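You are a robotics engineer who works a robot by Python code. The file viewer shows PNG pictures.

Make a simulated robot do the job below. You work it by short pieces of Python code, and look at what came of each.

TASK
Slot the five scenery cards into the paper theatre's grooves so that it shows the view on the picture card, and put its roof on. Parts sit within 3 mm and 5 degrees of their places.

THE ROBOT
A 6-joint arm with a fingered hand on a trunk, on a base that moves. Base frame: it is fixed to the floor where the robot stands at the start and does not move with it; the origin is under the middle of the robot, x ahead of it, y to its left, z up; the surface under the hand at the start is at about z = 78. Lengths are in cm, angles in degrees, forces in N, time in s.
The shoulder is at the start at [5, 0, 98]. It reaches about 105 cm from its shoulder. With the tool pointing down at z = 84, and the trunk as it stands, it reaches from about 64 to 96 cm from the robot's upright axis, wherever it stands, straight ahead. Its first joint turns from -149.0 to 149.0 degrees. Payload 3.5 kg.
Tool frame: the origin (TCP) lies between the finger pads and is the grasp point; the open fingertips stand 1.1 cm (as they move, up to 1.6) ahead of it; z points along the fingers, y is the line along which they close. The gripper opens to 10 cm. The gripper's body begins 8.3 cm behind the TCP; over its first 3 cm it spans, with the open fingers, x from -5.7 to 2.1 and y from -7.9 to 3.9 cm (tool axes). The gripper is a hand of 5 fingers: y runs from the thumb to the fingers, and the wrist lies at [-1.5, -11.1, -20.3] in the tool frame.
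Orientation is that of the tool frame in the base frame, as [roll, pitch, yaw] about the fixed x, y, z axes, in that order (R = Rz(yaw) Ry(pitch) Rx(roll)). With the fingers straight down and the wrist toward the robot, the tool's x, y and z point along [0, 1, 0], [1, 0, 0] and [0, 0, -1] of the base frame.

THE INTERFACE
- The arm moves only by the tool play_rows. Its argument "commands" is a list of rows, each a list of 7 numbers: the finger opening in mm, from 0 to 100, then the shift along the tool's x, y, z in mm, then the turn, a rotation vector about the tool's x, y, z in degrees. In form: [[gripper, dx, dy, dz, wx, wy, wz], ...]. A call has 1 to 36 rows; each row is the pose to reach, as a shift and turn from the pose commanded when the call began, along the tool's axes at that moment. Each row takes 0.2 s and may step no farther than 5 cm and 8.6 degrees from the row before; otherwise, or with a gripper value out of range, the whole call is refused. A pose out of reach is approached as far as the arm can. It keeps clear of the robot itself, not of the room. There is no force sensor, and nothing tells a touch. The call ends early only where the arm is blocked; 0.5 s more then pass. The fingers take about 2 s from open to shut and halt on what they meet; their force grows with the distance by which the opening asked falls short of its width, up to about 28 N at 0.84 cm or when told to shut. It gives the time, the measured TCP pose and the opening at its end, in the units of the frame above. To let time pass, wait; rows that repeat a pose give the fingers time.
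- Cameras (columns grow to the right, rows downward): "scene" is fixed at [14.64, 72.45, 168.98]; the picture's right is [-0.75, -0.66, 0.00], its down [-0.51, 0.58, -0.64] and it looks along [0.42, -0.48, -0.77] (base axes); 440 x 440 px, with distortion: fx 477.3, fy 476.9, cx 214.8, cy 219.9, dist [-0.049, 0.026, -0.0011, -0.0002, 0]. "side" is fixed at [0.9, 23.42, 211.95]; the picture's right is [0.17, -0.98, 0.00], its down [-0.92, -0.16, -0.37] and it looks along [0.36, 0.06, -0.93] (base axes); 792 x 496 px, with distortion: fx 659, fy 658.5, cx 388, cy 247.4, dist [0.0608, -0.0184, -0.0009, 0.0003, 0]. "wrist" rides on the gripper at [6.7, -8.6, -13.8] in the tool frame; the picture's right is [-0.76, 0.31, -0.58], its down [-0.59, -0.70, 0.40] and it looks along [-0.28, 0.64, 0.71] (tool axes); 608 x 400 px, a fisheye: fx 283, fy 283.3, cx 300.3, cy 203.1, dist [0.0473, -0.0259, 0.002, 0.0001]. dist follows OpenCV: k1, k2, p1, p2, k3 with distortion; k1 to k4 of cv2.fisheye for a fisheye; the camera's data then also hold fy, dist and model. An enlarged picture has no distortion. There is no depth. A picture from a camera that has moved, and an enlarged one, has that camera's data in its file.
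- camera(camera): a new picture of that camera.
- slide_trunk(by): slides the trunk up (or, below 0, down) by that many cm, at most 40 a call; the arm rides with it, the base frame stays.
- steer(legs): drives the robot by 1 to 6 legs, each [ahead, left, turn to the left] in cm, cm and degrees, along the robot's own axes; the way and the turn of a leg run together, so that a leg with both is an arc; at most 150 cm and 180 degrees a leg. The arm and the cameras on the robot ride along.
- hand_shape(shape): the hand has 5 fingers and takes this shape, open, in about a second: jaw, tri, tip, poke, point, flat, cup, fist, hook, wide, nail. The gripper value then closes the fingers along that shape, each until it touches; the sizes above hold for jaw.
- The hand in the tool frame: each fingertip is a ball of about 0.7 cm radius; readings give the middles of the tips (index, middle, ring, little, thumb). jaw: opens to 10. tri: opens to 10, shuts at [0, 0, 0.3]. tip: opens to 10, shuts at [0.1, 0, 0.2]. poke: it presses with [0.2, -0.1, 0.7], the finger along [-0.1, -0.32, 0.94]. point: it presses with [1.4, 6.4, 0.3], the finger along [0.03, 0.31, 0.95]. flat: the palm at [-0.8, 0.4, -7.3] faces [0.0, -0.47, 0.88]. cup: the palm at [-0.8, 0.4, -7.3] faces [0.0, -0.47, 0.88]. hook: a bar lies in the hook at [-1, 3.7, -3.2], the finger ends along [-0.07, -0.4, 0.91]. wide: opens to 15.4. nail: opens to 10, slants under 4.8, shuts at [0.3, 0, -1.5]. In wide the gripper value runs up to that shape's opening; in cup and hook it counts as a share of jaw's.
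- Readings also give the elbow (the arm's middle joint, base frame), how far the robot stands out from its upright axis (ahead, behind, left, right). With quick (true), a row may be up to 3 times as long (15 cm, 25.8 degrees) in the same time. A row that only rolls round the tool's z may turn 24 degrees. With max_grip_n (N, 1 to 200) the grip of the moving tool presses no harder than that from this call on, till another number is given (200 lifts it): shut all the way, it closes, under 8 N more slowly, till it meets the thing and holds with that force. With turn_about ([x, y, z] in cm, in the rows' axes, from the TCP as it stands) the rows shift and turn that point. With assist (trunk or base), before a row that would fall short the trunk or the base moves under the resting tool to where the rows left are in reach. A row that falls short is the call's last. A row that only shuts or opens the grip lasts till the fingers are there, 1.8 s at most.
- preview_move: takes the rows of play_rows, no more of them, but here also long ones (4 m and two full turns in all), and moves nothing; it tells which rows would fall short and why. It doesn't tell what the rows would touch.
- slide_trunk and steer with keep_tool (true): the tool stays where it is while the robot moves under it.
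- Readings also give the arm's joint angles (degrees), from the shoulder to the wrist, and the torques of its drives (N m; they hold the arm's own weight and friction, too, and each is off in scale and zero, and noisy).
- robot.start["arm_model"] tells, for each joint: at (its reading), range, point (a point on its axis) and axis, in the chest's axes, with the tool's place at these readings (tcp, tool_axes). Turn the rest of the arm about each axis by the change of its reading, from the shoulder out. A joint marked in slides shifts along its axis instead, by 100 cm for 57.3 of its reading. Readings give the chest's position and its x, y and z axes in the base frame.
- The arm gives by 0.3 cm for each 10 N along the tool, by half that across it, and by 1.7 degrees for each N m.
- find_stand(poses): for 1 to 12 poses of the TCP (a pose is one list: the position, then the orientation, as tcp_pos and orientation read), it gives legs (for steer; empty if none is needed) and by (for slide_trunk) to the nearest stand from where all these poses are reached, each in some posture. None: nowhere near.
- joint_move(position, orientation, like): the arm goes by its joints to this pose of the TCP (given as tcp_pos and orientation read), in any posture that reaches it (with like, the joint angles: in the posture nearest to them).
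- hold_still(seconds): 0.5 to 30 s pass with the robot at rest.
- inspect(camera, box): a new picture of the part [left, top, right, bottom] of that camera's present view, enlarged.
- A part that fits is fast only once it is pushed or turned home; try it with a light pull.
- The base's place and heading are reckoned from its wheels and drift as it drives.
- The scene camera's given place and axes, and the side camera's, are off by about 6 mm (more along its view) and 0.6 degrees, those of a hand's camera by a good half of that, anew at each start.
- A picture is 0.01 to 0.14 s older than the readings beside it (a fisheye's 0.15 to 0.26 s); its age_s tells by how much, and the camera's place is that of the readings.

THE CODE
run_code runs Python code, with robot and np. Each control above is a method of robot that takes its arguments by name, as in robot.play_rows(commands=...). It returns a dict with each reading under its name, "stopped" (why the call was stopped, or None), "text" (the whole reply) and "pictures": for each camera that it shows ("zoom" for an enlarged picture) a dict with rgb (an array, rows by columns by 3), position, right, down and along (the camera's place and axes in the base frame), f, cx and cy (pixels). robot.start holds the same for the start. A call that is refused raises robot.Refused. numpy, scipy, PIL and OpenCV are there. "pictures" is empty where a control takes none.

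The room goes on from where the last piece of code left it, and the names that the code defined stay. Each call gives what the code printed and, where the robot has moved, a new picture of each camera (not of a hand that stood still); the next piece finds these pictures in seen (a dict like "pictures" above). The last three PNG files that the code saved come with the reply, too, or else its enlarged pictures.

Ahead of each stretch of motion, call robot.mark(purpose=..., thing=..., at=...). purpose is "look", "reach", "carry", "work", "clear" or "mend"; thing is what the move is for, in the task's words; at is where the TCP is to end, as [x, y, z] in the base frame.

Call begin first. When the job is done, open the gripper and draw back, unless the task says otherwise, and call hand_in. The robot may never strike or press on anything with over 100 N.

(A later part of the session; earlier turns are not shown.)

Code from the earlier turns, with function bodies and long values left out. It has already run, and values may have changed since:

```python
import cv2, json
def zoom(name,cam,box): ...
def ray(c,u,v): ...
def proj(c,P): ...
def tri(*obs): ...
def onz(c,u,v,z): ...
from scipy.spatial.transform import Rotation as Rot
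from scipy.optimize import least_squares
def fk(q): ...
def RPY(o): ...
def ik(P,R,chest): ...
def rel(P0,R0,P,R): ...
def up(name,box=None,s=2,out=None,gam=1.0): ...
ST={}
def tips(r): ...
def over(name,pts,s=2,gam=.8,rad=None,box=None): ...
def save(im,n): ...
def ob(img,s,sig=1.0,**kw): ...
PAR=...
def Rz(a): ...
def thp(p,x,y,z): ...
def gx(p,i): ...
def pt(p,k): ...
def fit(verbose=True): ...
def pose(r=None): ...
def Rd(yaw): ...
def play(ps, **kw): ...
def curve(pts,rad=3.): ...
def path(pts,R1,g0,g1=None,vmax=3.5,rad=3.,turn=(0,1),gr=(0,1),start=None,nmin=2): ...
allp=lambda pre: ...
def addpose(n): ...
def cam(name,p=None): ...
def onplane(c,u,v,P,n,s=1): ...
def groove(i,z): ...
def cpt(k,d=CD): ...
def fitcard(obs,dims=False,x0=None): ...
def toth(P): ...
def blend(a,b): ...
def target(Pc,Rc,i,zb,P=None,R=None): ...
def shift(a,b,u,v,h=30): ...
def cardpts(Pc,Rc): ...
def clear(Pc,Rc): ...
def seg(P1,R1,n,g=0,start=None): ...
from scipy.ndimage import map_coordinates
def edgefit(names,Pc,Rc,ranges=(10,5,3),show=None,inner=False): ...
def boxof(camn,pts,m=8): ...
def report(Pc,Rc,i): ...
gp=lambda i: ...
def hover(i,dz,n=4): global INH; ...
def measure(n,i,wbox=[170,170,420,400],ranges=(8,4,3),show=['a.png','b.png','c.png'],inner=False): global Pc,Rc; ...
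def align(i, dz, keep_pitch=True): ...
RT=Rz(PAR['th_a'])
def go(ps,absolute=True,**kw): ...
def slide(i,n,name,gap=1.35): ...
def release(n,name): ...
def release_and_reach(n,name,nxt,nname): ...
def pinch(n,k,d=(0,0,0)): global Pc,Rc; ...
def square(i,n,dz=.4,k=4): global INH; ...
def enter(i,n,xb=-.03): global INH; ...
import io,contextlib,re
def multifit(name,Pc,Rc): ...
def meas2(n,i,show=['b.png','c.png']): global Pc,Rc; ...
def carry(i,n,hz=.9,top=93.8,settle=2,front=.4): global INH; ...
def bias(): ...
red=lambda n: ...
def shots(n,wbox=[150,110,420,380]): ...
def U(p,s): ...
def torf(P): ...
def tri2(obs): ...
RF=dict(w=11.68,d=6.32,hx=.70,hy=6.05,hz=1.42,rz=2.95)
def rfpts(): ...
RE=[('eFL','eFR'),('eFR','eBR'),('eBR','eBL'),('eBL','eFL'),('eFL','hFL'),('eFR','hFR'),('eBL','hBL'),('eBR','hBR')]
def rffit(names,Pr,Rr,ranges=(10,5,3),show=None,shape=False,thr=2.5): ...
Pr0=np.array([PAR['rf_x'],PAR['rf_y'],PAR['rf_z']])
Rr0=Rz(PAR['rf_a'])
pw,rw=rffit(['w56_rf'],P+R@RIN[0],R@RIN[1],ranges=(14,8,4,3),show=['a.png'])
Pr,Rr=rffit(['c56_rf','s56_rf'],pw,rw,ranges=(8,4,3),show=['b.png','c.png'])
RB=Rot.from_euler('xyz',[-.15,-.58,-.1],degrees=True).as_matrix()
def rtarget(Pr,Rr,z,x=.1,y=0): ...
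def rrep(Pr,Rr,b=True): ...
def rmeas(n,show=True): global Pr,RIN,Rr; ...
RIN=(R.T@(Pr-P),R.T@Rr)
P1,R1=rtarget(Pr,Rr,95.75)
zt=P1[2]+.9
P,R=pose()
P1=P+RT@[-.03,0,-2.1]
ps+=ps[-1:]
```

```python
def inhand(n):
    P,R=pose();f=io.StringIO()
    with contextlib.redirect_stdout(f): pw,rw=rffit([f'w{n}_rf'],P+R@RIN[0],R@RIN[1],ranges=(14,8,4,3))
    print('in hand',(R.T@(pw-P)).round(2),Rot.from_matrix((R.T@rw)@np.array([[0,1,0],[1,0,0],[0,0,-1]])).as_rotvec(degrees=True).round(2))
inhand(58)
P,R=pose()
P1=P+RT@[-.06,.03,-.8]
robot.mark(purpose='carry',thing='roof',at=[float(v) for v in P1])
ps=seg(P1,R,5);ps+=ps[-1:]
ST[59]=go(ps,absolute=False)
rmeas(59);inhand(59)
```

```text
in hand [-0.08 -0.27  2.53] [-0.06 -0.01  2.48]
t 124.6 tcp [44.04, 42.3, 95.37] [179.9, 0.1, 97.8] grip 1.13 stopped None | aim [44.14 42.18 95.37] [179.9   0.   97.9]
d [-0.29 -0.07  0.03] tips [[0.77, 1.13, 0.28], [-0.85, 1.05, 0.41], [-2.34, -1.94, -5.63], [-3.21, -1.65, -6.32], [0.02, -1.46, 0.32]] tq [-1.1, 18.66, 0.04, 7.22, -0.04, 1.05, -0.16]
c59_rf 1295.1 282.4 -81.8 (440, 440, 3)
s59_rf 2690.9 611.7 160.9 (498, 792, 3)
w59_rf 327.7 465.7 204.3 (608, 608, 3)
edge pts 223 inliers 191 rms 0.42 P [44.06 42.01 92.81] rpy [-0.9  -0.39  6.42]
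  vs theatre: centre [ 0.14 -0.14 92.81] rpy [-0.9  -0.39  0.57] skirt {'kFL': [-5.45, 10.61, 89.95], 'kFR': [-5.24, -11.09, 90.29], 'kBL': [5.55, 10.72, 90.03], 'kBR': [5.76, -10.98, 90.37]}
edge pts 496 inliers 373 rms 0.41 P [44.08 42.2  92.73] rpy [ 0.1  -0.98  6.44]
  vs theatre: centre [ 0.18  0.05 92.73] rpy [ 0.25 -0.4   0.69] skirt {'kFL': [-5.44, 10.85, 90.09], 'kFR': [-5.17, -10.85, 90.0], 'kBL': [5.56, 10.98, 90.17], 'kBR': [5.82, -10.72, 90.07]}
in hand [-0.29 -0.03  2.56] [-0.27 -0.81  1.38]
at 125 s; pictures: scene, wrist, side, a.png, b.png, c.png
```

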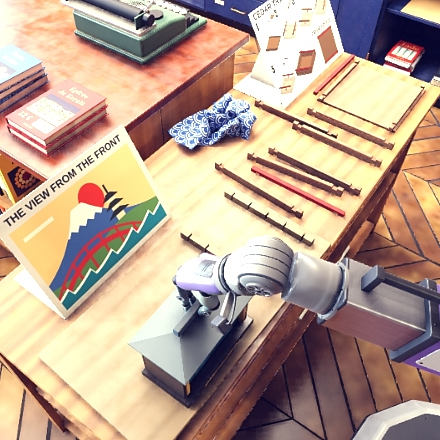

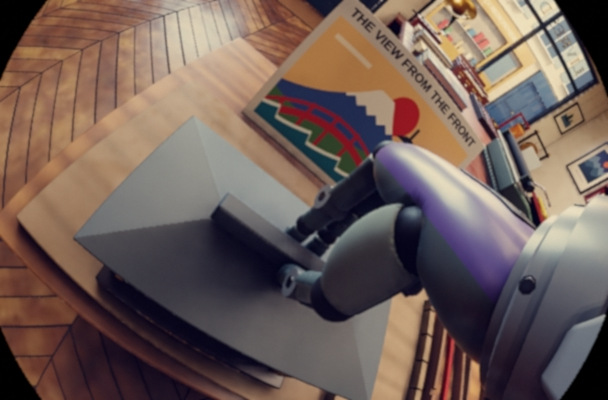

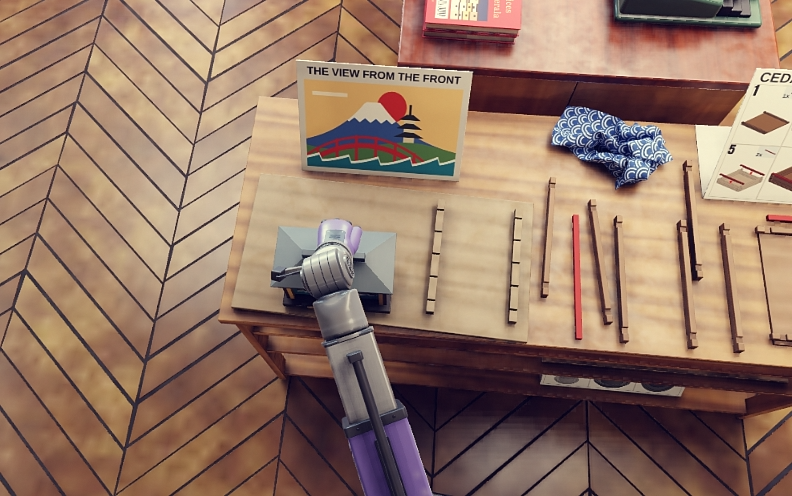

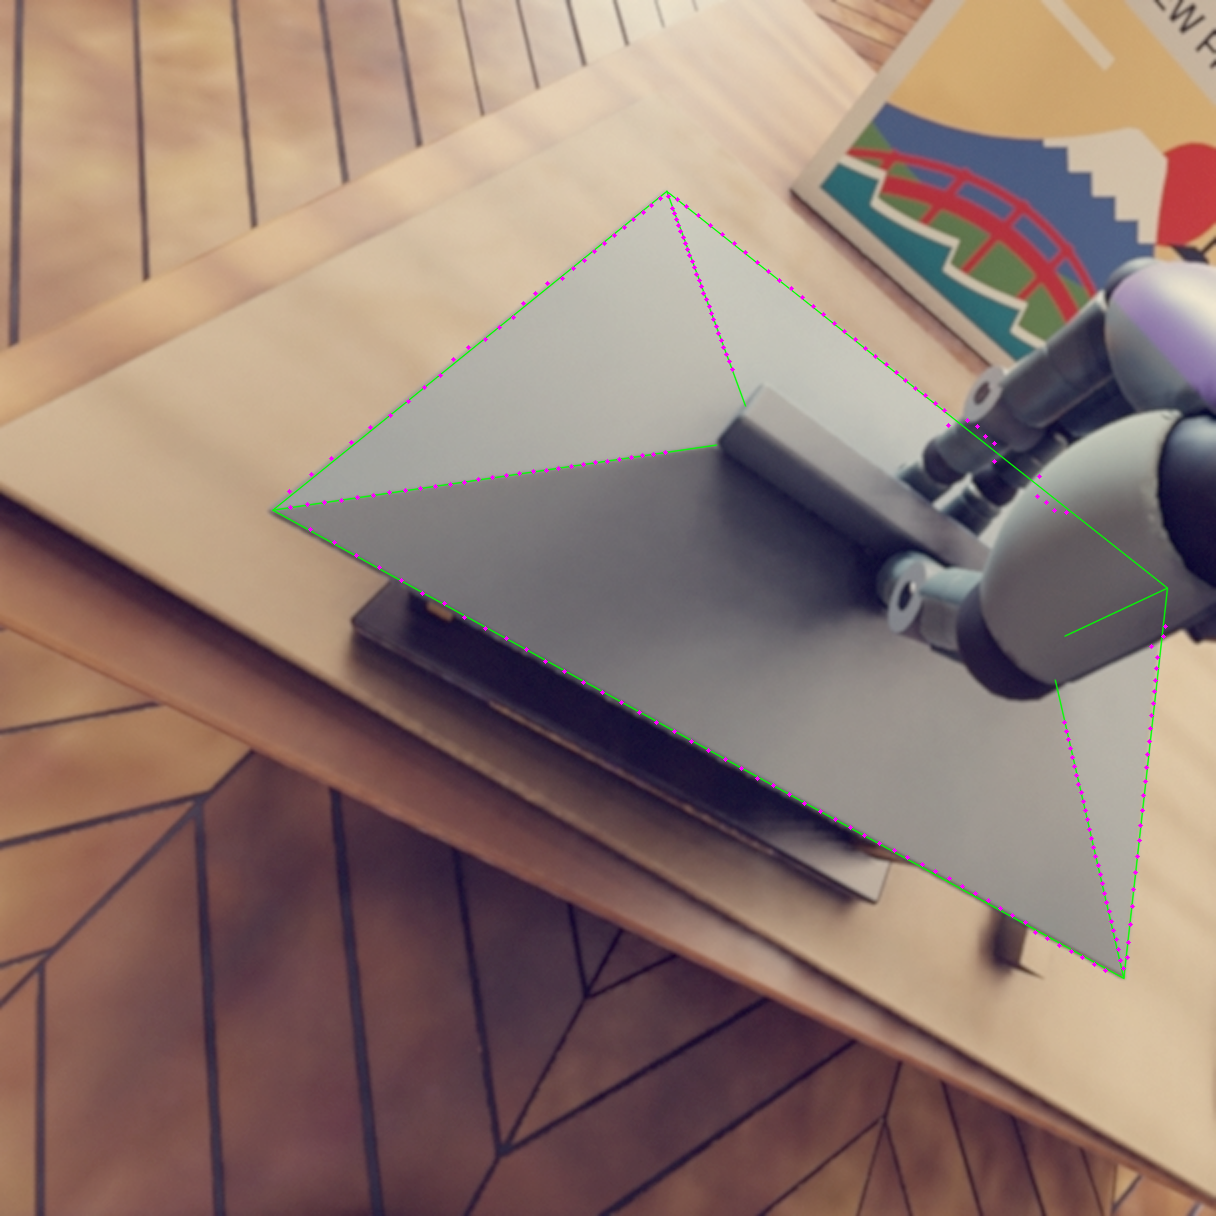

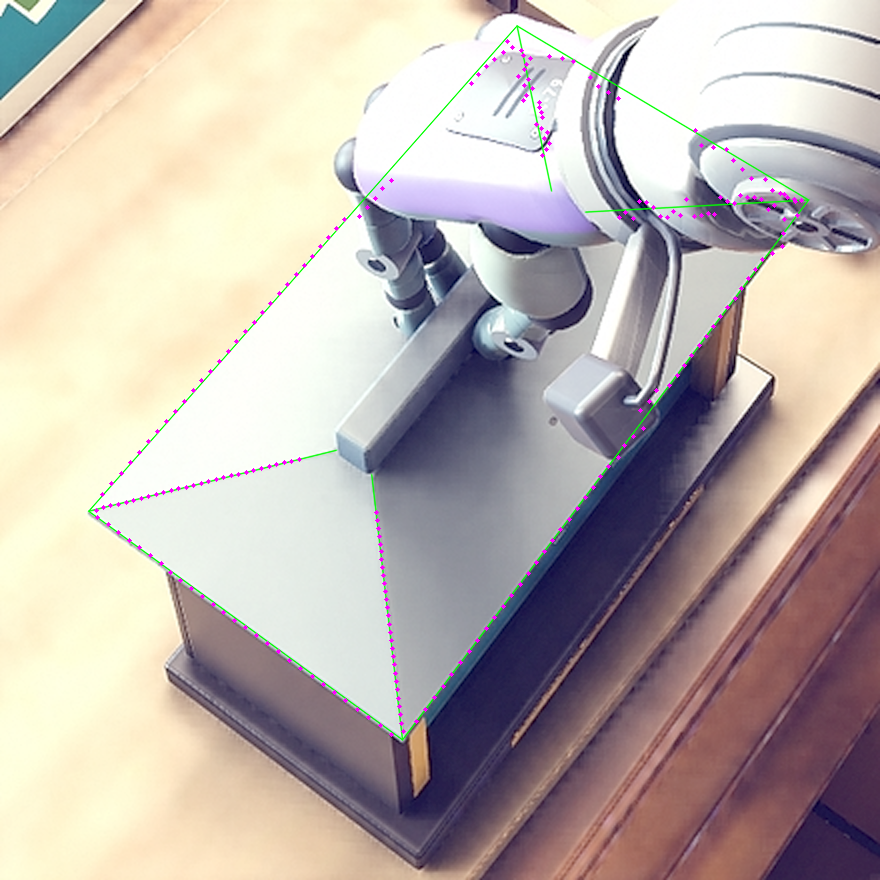

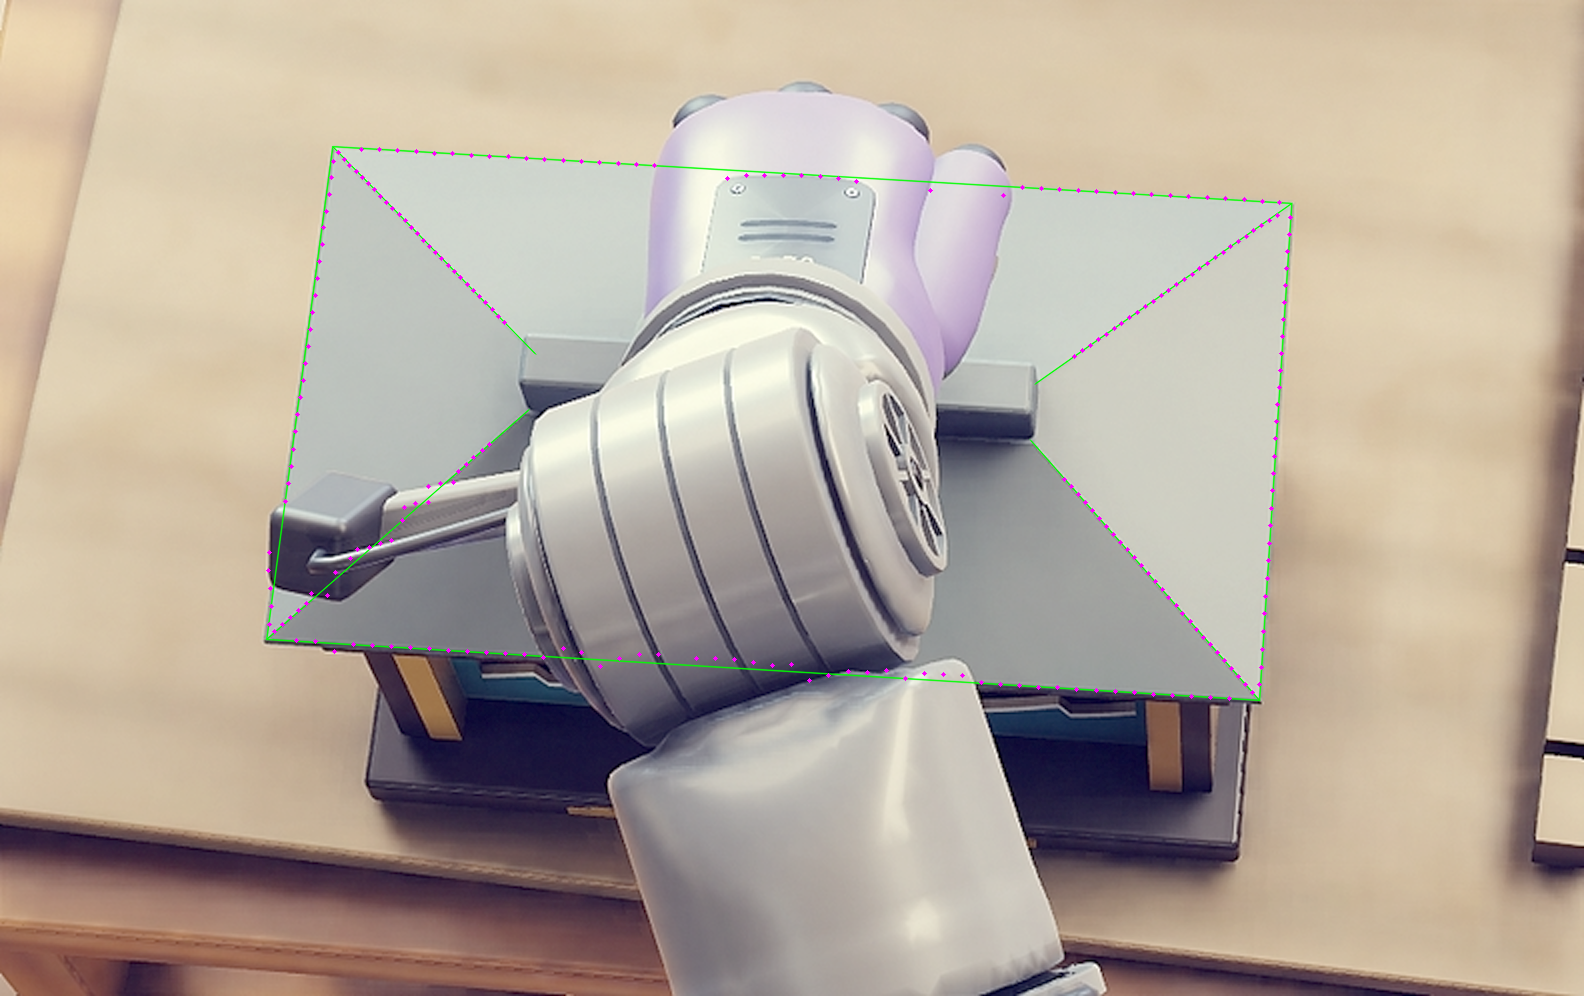

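```python
P,R=pose()
P1=P+RT@[0,-.05,-.45]
robot.mark(purpose='work',thing='roof',at=[float(v) for v in P1])
ps=seg(P1,R,4);ps+=ps[-1:]
ST[60]=go(ps,absolute=False)
rmeas(60);inhand(60)
```

```text
t 125.7 tcp [44.02, 42.27, 95.14] [179.8, -0.2, 98.0] grip 1.16 stopped None | aim [44.05 42.25 94.92] [179.9   0.1  97.8]
d [-0.26 -0.09 -0.19] tips [[0.77, 1.13, 0.28], [-0.85, 1.05, 0.41], [-2.34, -1.94, -5.63], [-3.21, -1.65, -6.32], [0.0, -1.29, 0.34]] tq [-0.3, 12.66, 0.56, 3.1, -0.04, -0.3, -0.31]
c60_rf 1295.1 282.4 -81.8 (440, 440, 3)
s60_rf 2690.9 611.7 160.9 (498, 792, 3)
w60_rf 327.7 465.7 204.3 (608, 608, 3)
edge pts 223 inliers 188 rms 0.46 P [44.   42.14 92.81] rpy [-0.2  -0.4   6.24]
  vs theatre: centre [ 0.09 -0.   92.81] rpy [-0.2  -0.4   0.39] skirt {'kFL': [-5.46, 10.8, 90.09], 'kFR': [-5.31, -10.9, 90.16], 'kBL': [5.54, 10.88, 90.16], 'kBR': [5.68, -10.82, 90.24]}
edge pts 490 inliers 375 rms 0.45 P [44.04 42.18 92.74] rpy [ 0.03 -0.95  6.38]
  vs theatre: centre [ 0.14  0.03 92.74] rpy [ 0.18 -0.37  0.63] skirt {'kFL': [-5.46, 10.83, 90.09], 'kFR': [-5.23, -10.87, 90.02], 'kBL': [5.54, 10.95, 90.16], 'kBR': [5.77, -10.75, 90.09]}
in hand [-0.13 -0.05  2.33] [-0.2  -0.41  1.76]
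at 126 s; pictures: scene, wrist, side, a.png, b.png, c.png
```

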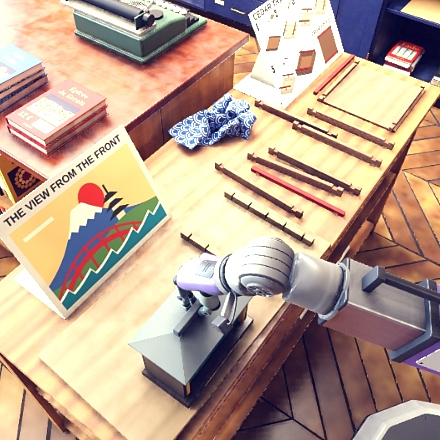

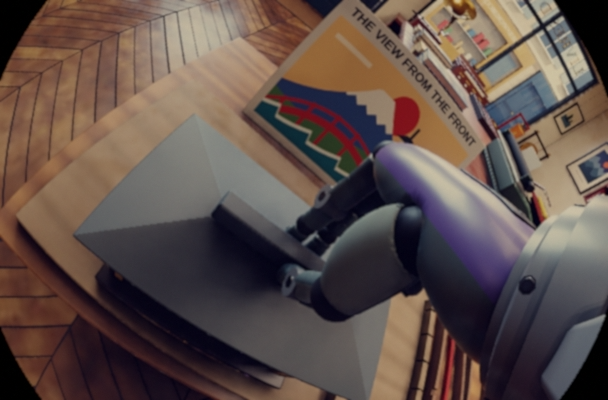

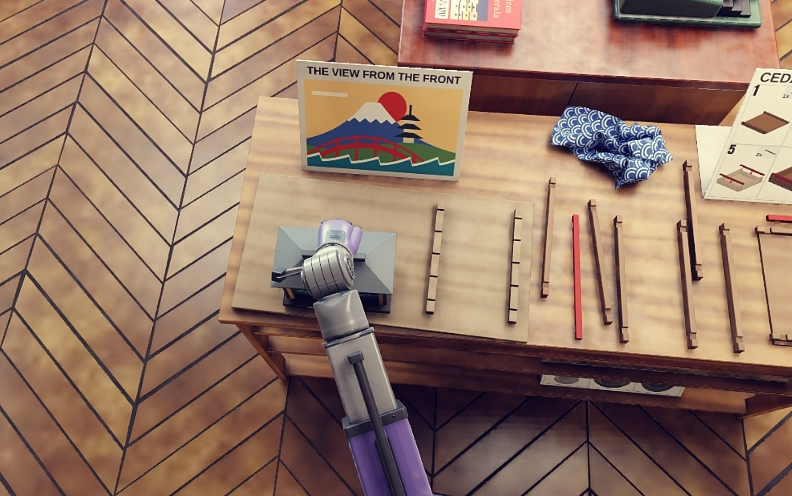

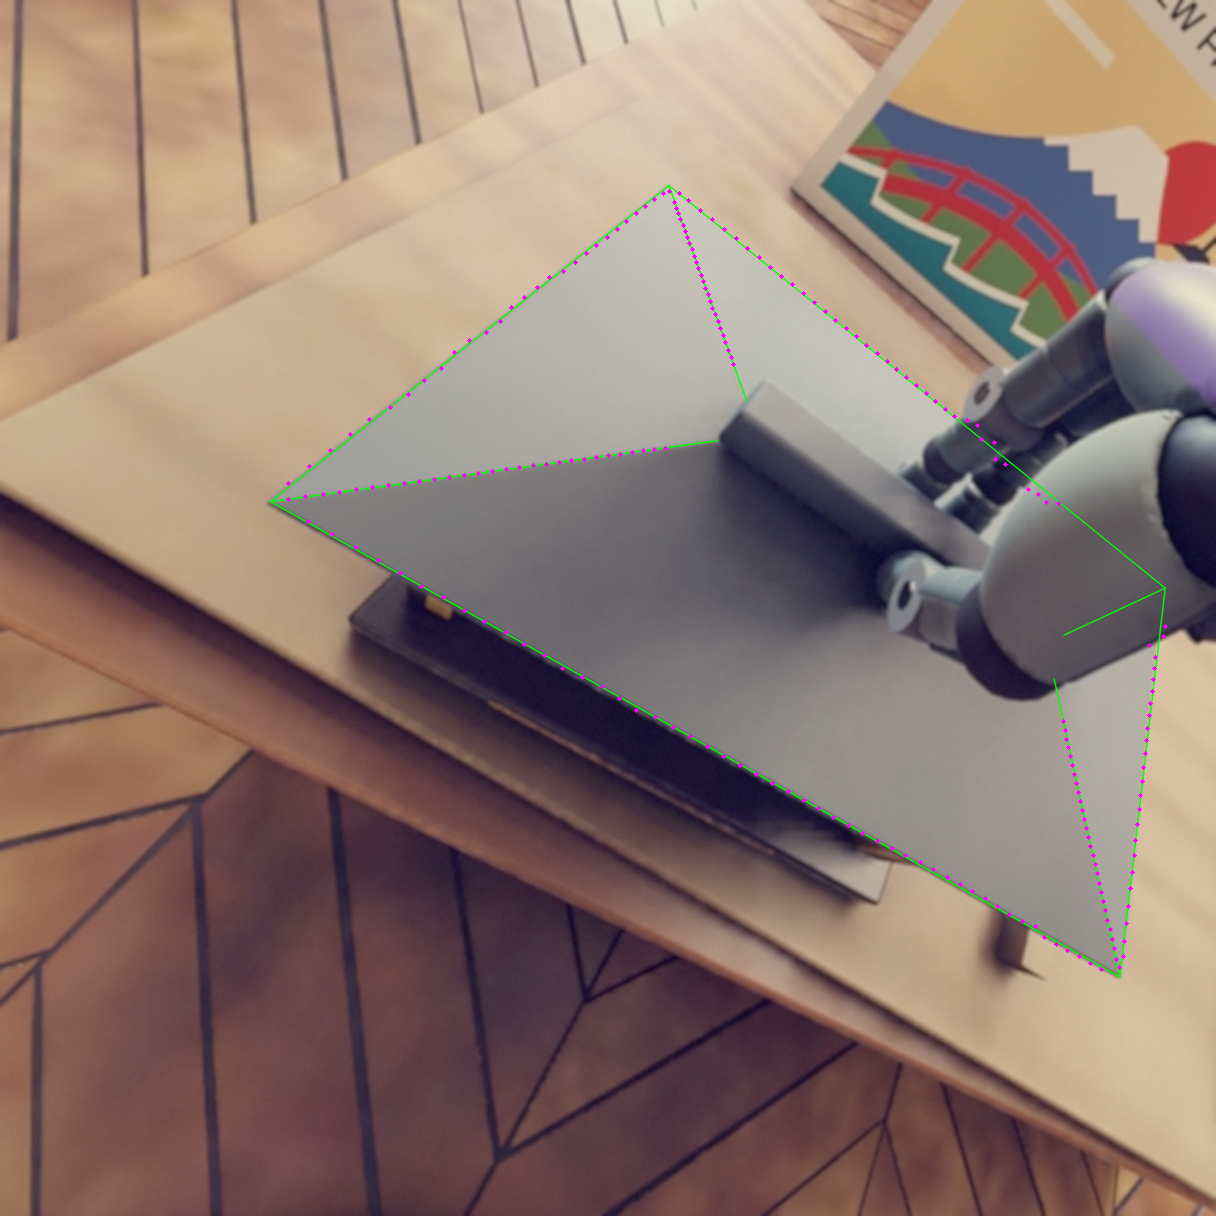

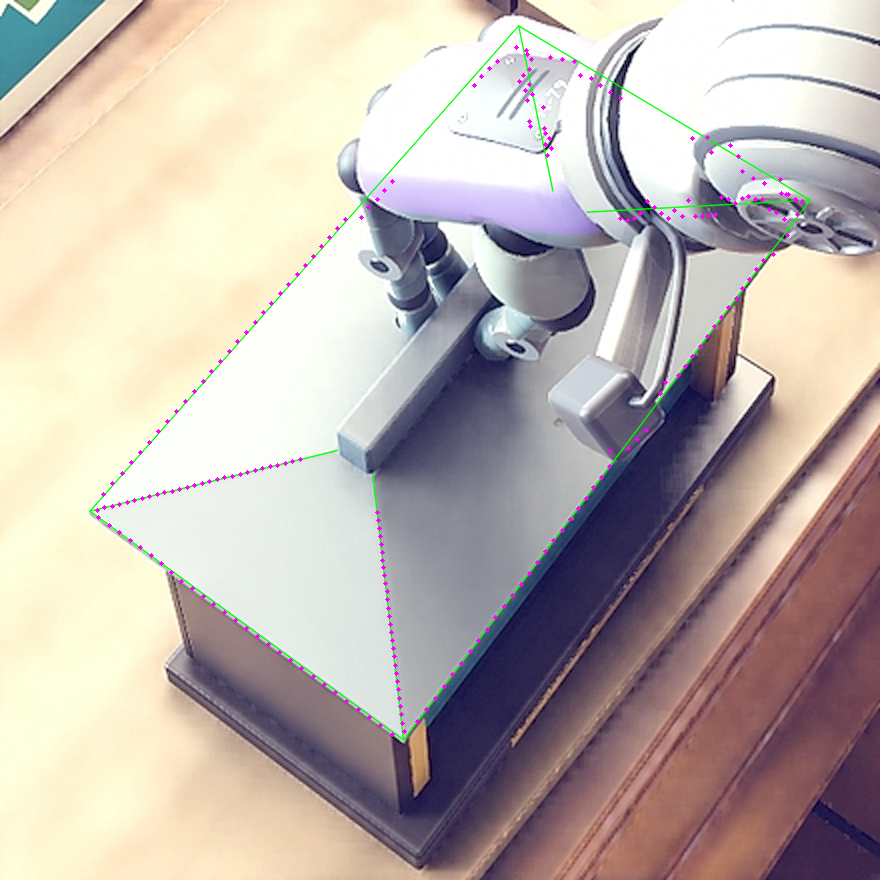

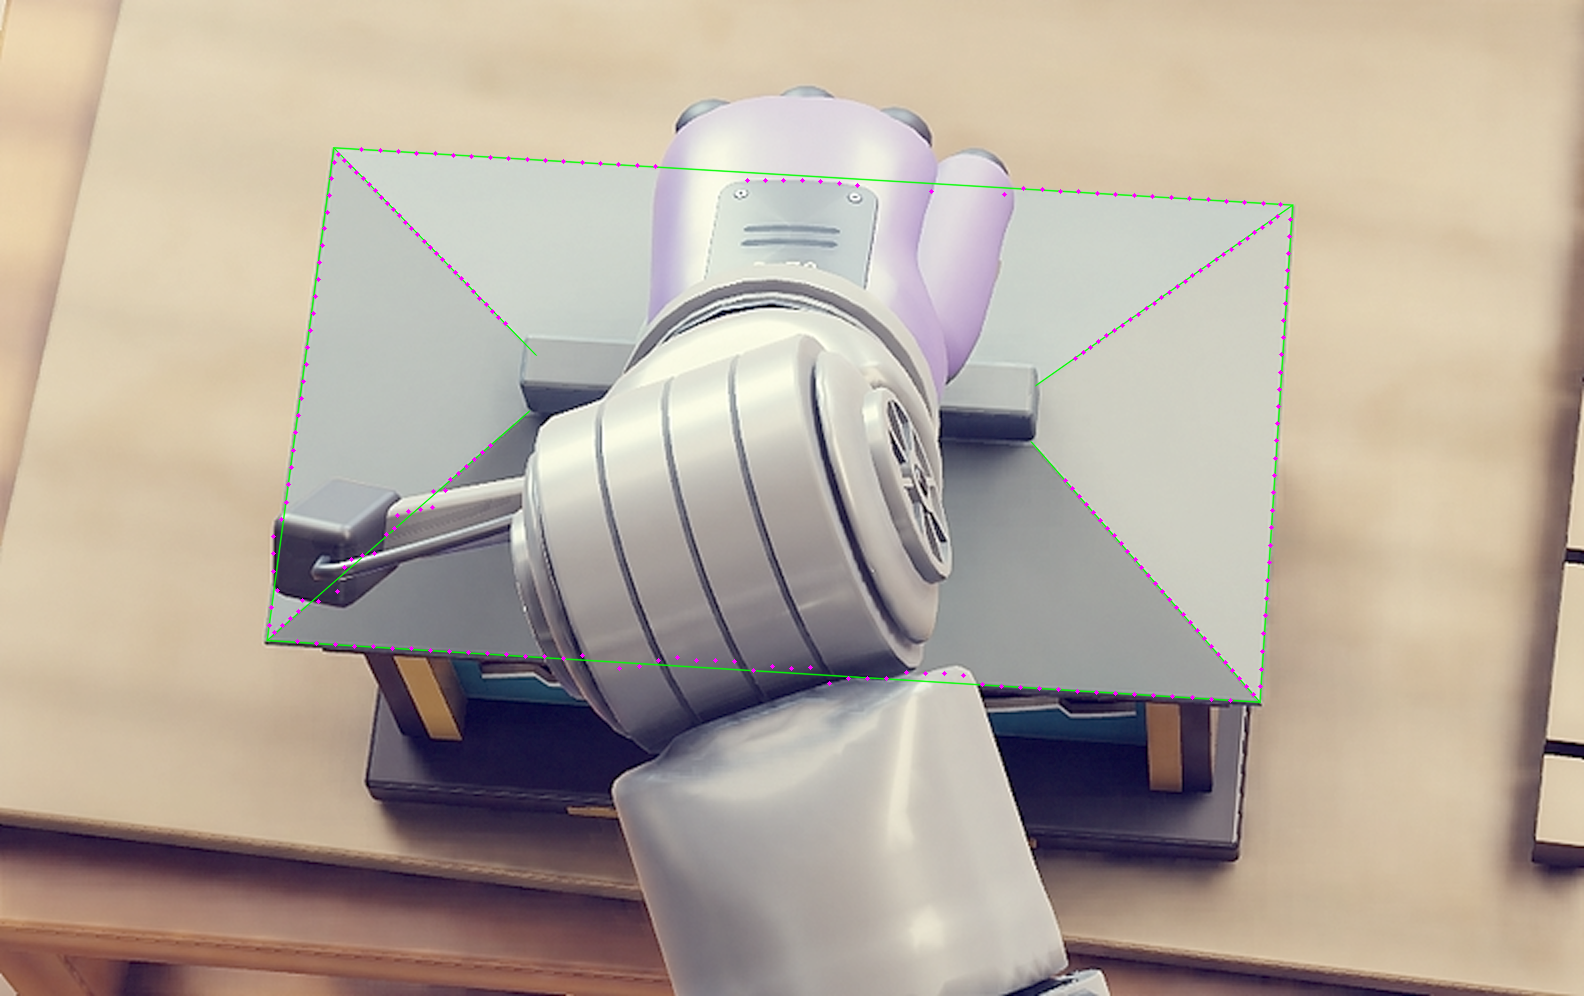

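```python
q=rfpts()
zoom('s60_FL','side',[272,268,320,310]);zoom('s60_FR','side',[358,272,406,314]);zoom('c60_FL','scene',[165,362,215,412])
for nm,f in(('s60_FL','a.png'),('s60_FR','b.png'),('c60_FL','c.png')):
    pts=[pt(PAR,k) for k in('th_FL','th_FR','th_wL','th_wR')]
    im=over(cam(nm),pts,s=2,gam=.55)
    for k in('kFL','kFR'):
        p=proj(cam(nm),Pr+Rr@RB.T@q[k])[0]*2+.5
        if np.abs(p).max()<3000: cv2.drawMarker(im,(int(p[0]),int(p[1])),(255,0,0),cv2.MARKER_CROSS,9,1)
    save(im,f)
```

```text
s60_FL 7821.6 1486.3 -245.0 (498, 792, 3)
s60_FR 7821.6 467.0 -292.4 (498, 792, 3)
c60_FL 4110.6 435.2 -1231.2 (440, 440, 3)
at 126 s; pictures: a.png, b.png, c.png
```

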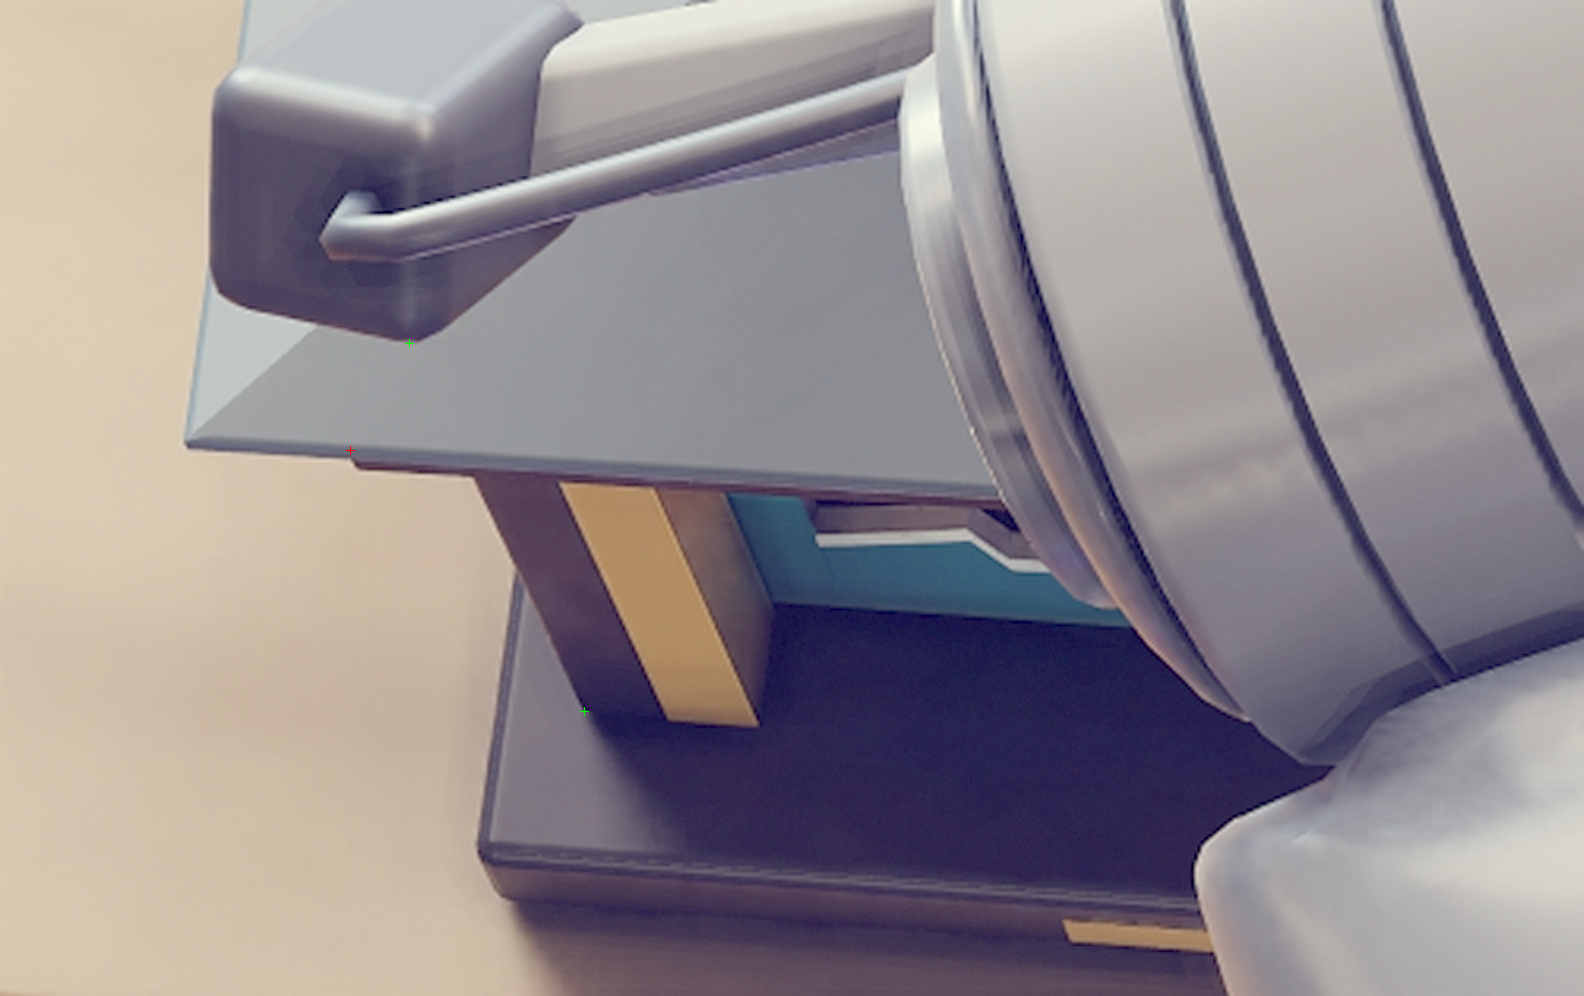

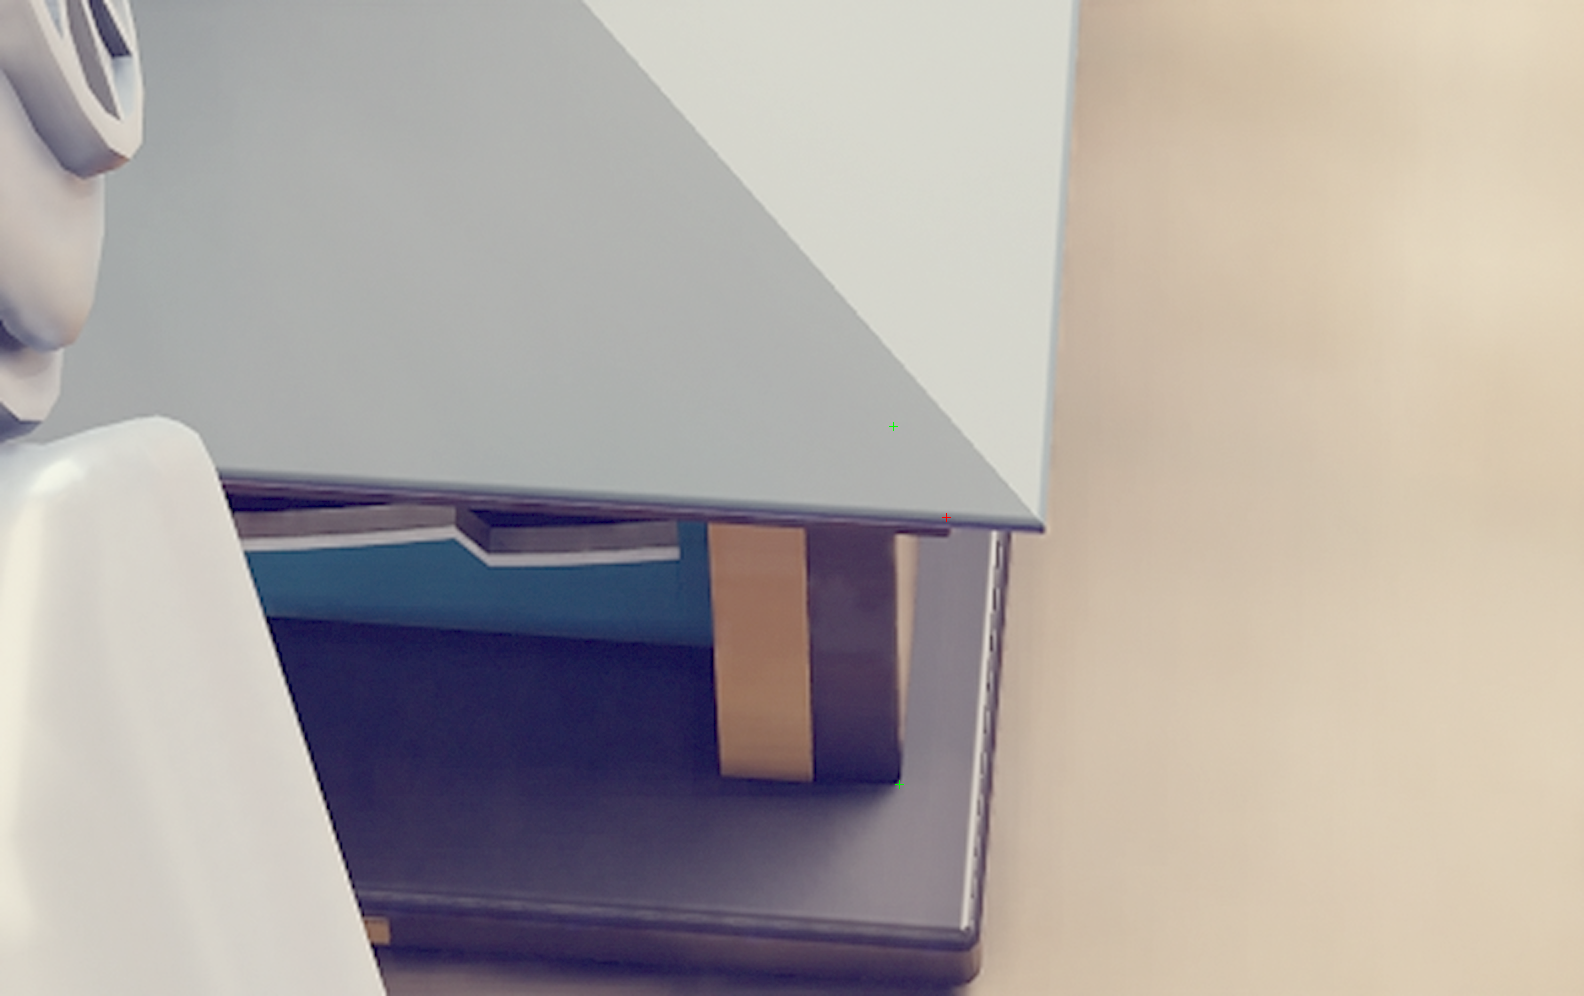

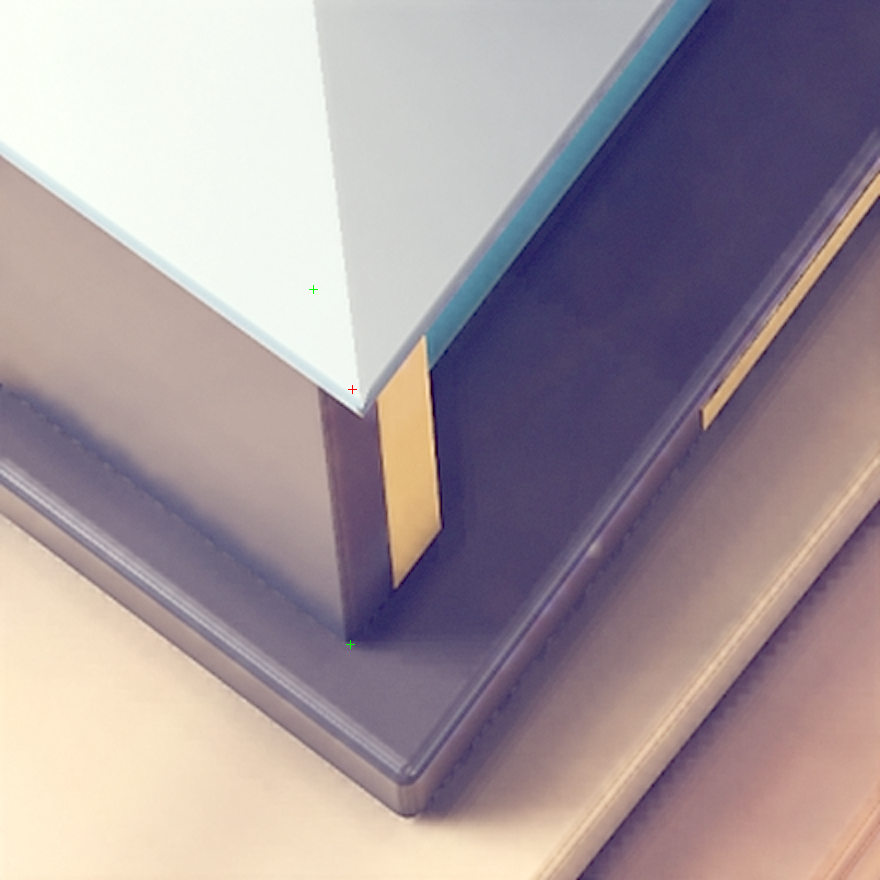

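```python
P,R=pose()
Pe=np.array([32.,39.,104.])
ps=[(8,P+[0,0,.3],R),(22,P+[0,0,.4],R),(26,P+[0,0,.6],R)]
ps2=path([P+[0,0,5.5],Pe],R,26,45,vmax=3.2,rad=[3.],start=(P+[0,0,.6],R),gr=(.1,.8))
allp=ps+ps2+ps2[-1:]
rows=[[float(g)]+[float(x) for x in rel(P,R,p,r)] for g,p,r in allp]
pv=robot.preview_move(commands=rows);print(pv['text'])
for g,p,r in allp: print(round(g),p.round(1),end='; ')
```

```text
every row is in reach
fingertips at the last pose, as now bent (base frame): [[33.1, 39.9, 103.5], [33.2, 38.2, 103.4], [30.4, 36.4, 109.4], [30.8, 35.5, 110.1], [30.7, 38.8, 103.5]]
8 [44.  42.3 95.4]; 22 [44.  42.3 95.5]; 26 [44.  42.3 95.7]; 26 [44.  42.3 96.5]; 28 [44.  42.3 98.4]; 32 [ 42.7  41.9 100.7]; 37 [ 39.9  41.2 101.8]; 42 [ 37.   40.4 102.6]; 45 [ 34.5  39.7 103.3]; 45 [ 32.7  39.2 103.8]; 45 [ 32.  39. 104.]; 45 [ 32.  39. 104.];
at 126 s; pictures: scene, wrist, side
```

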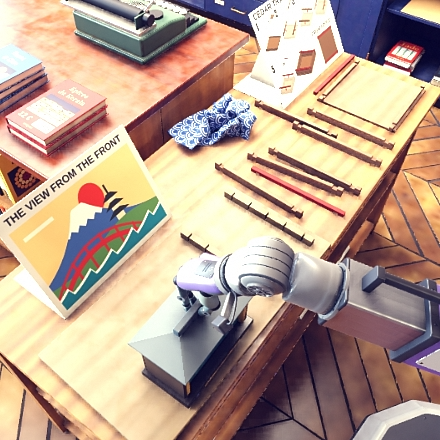

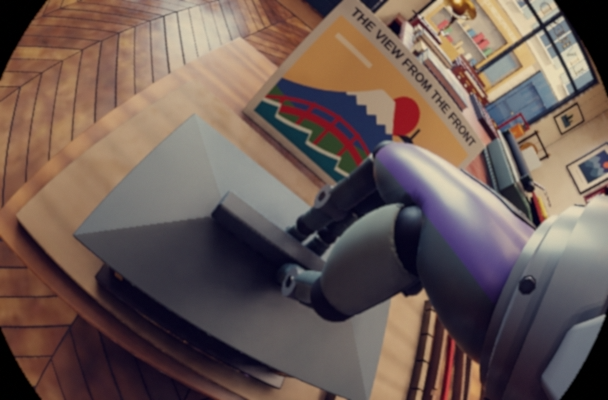

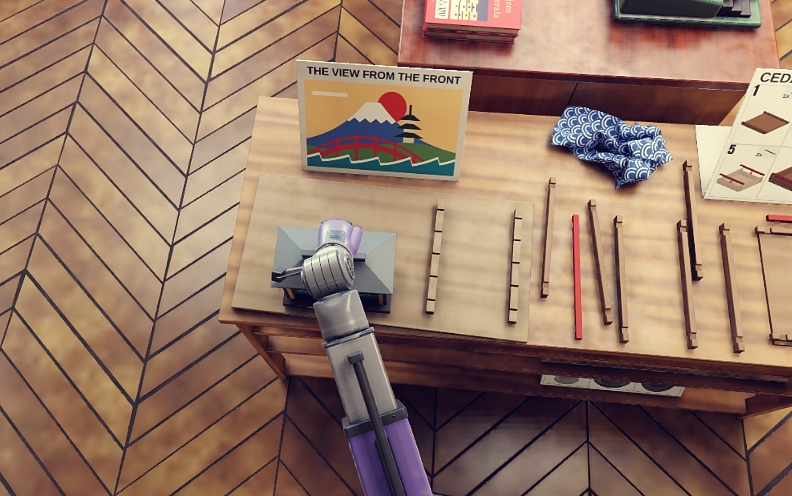

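```python
robot.mark(purpose='clear',thing='roof',at=[float(v) for v in P+[0,0,.8]])
ST[61]=go([(0,P+[0,0,.25],R),(20,P+[0,0,.35],R),(26,P+[0,0,.6],R),(26,P+[0,0,.8],R)],absolute=False)
RIN=(pose()[1].T@(Pr-pose()[0]),pose()[1].T@Rr)
rmeas(61)
```

```text
t 127.8 tcp [44.02, 42.19, 95.59] [179.9, -0.1, 98.0] grip 2.59 stopped None | aim [44.02 42.27 95.94] [179.8  -0.2  98. ]
d [-0.26 -0.01  0.16] tips [[0.95, 1.97, 0.39], [-0.93, 1.92, 0.4], [-2.27, -1.72, -4.19], [-3.26, -1.69, -5.01], [-0.03, -2.14, 0.28]] tq [-1.27, 17.92, 0.15, 6.04, -0.13, 0.81, -0.17]
c61_rf 1295.1 282.4 -81.8 (440, 440, 3)
s61_rf 2690.9 611.7 160.9 (498, 792, 3)
w61_rf 327.7 465.7 204.3 (608, 608, 3)
edge pts 216 inliers 184 rms 0.4 P [44.09 42.12 92.9 ] rpy [-0.34 -0.52  6.25]
  vs theatre: centre [ 0.18 -0.03 92.9 ] rpy [-0.34 -0.52  0.4 ] skirt {'kFL': [-5.37, 10.76, 90.14], 'kFR': [-5.22, -10.94, 90.27], 'kBL': [5.63, 10.84, 90.24], 'kBR': [5.78, -10.86, 90.37]}
edge pts 499 inliers 372 rms 0.42 P [44.1  42.2  92.56] rpy [ 0.88 -1.38  6.62]
  vs theatre: centre [ 0.2   0.05 92.56] rpy [ 1.03 -0.8   0.87] skirt {'kFL': [-5.43, 10.86, 90.03], 'kFR': [-5.09, -10.84, 89.64], 'kBL': [5.57, 11.03, 90.18], 'kBR': [5.91, -10.67, 89.8]}
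at 128 s; pictures: scene, wrist, side, a.png, b.png, c.png
```

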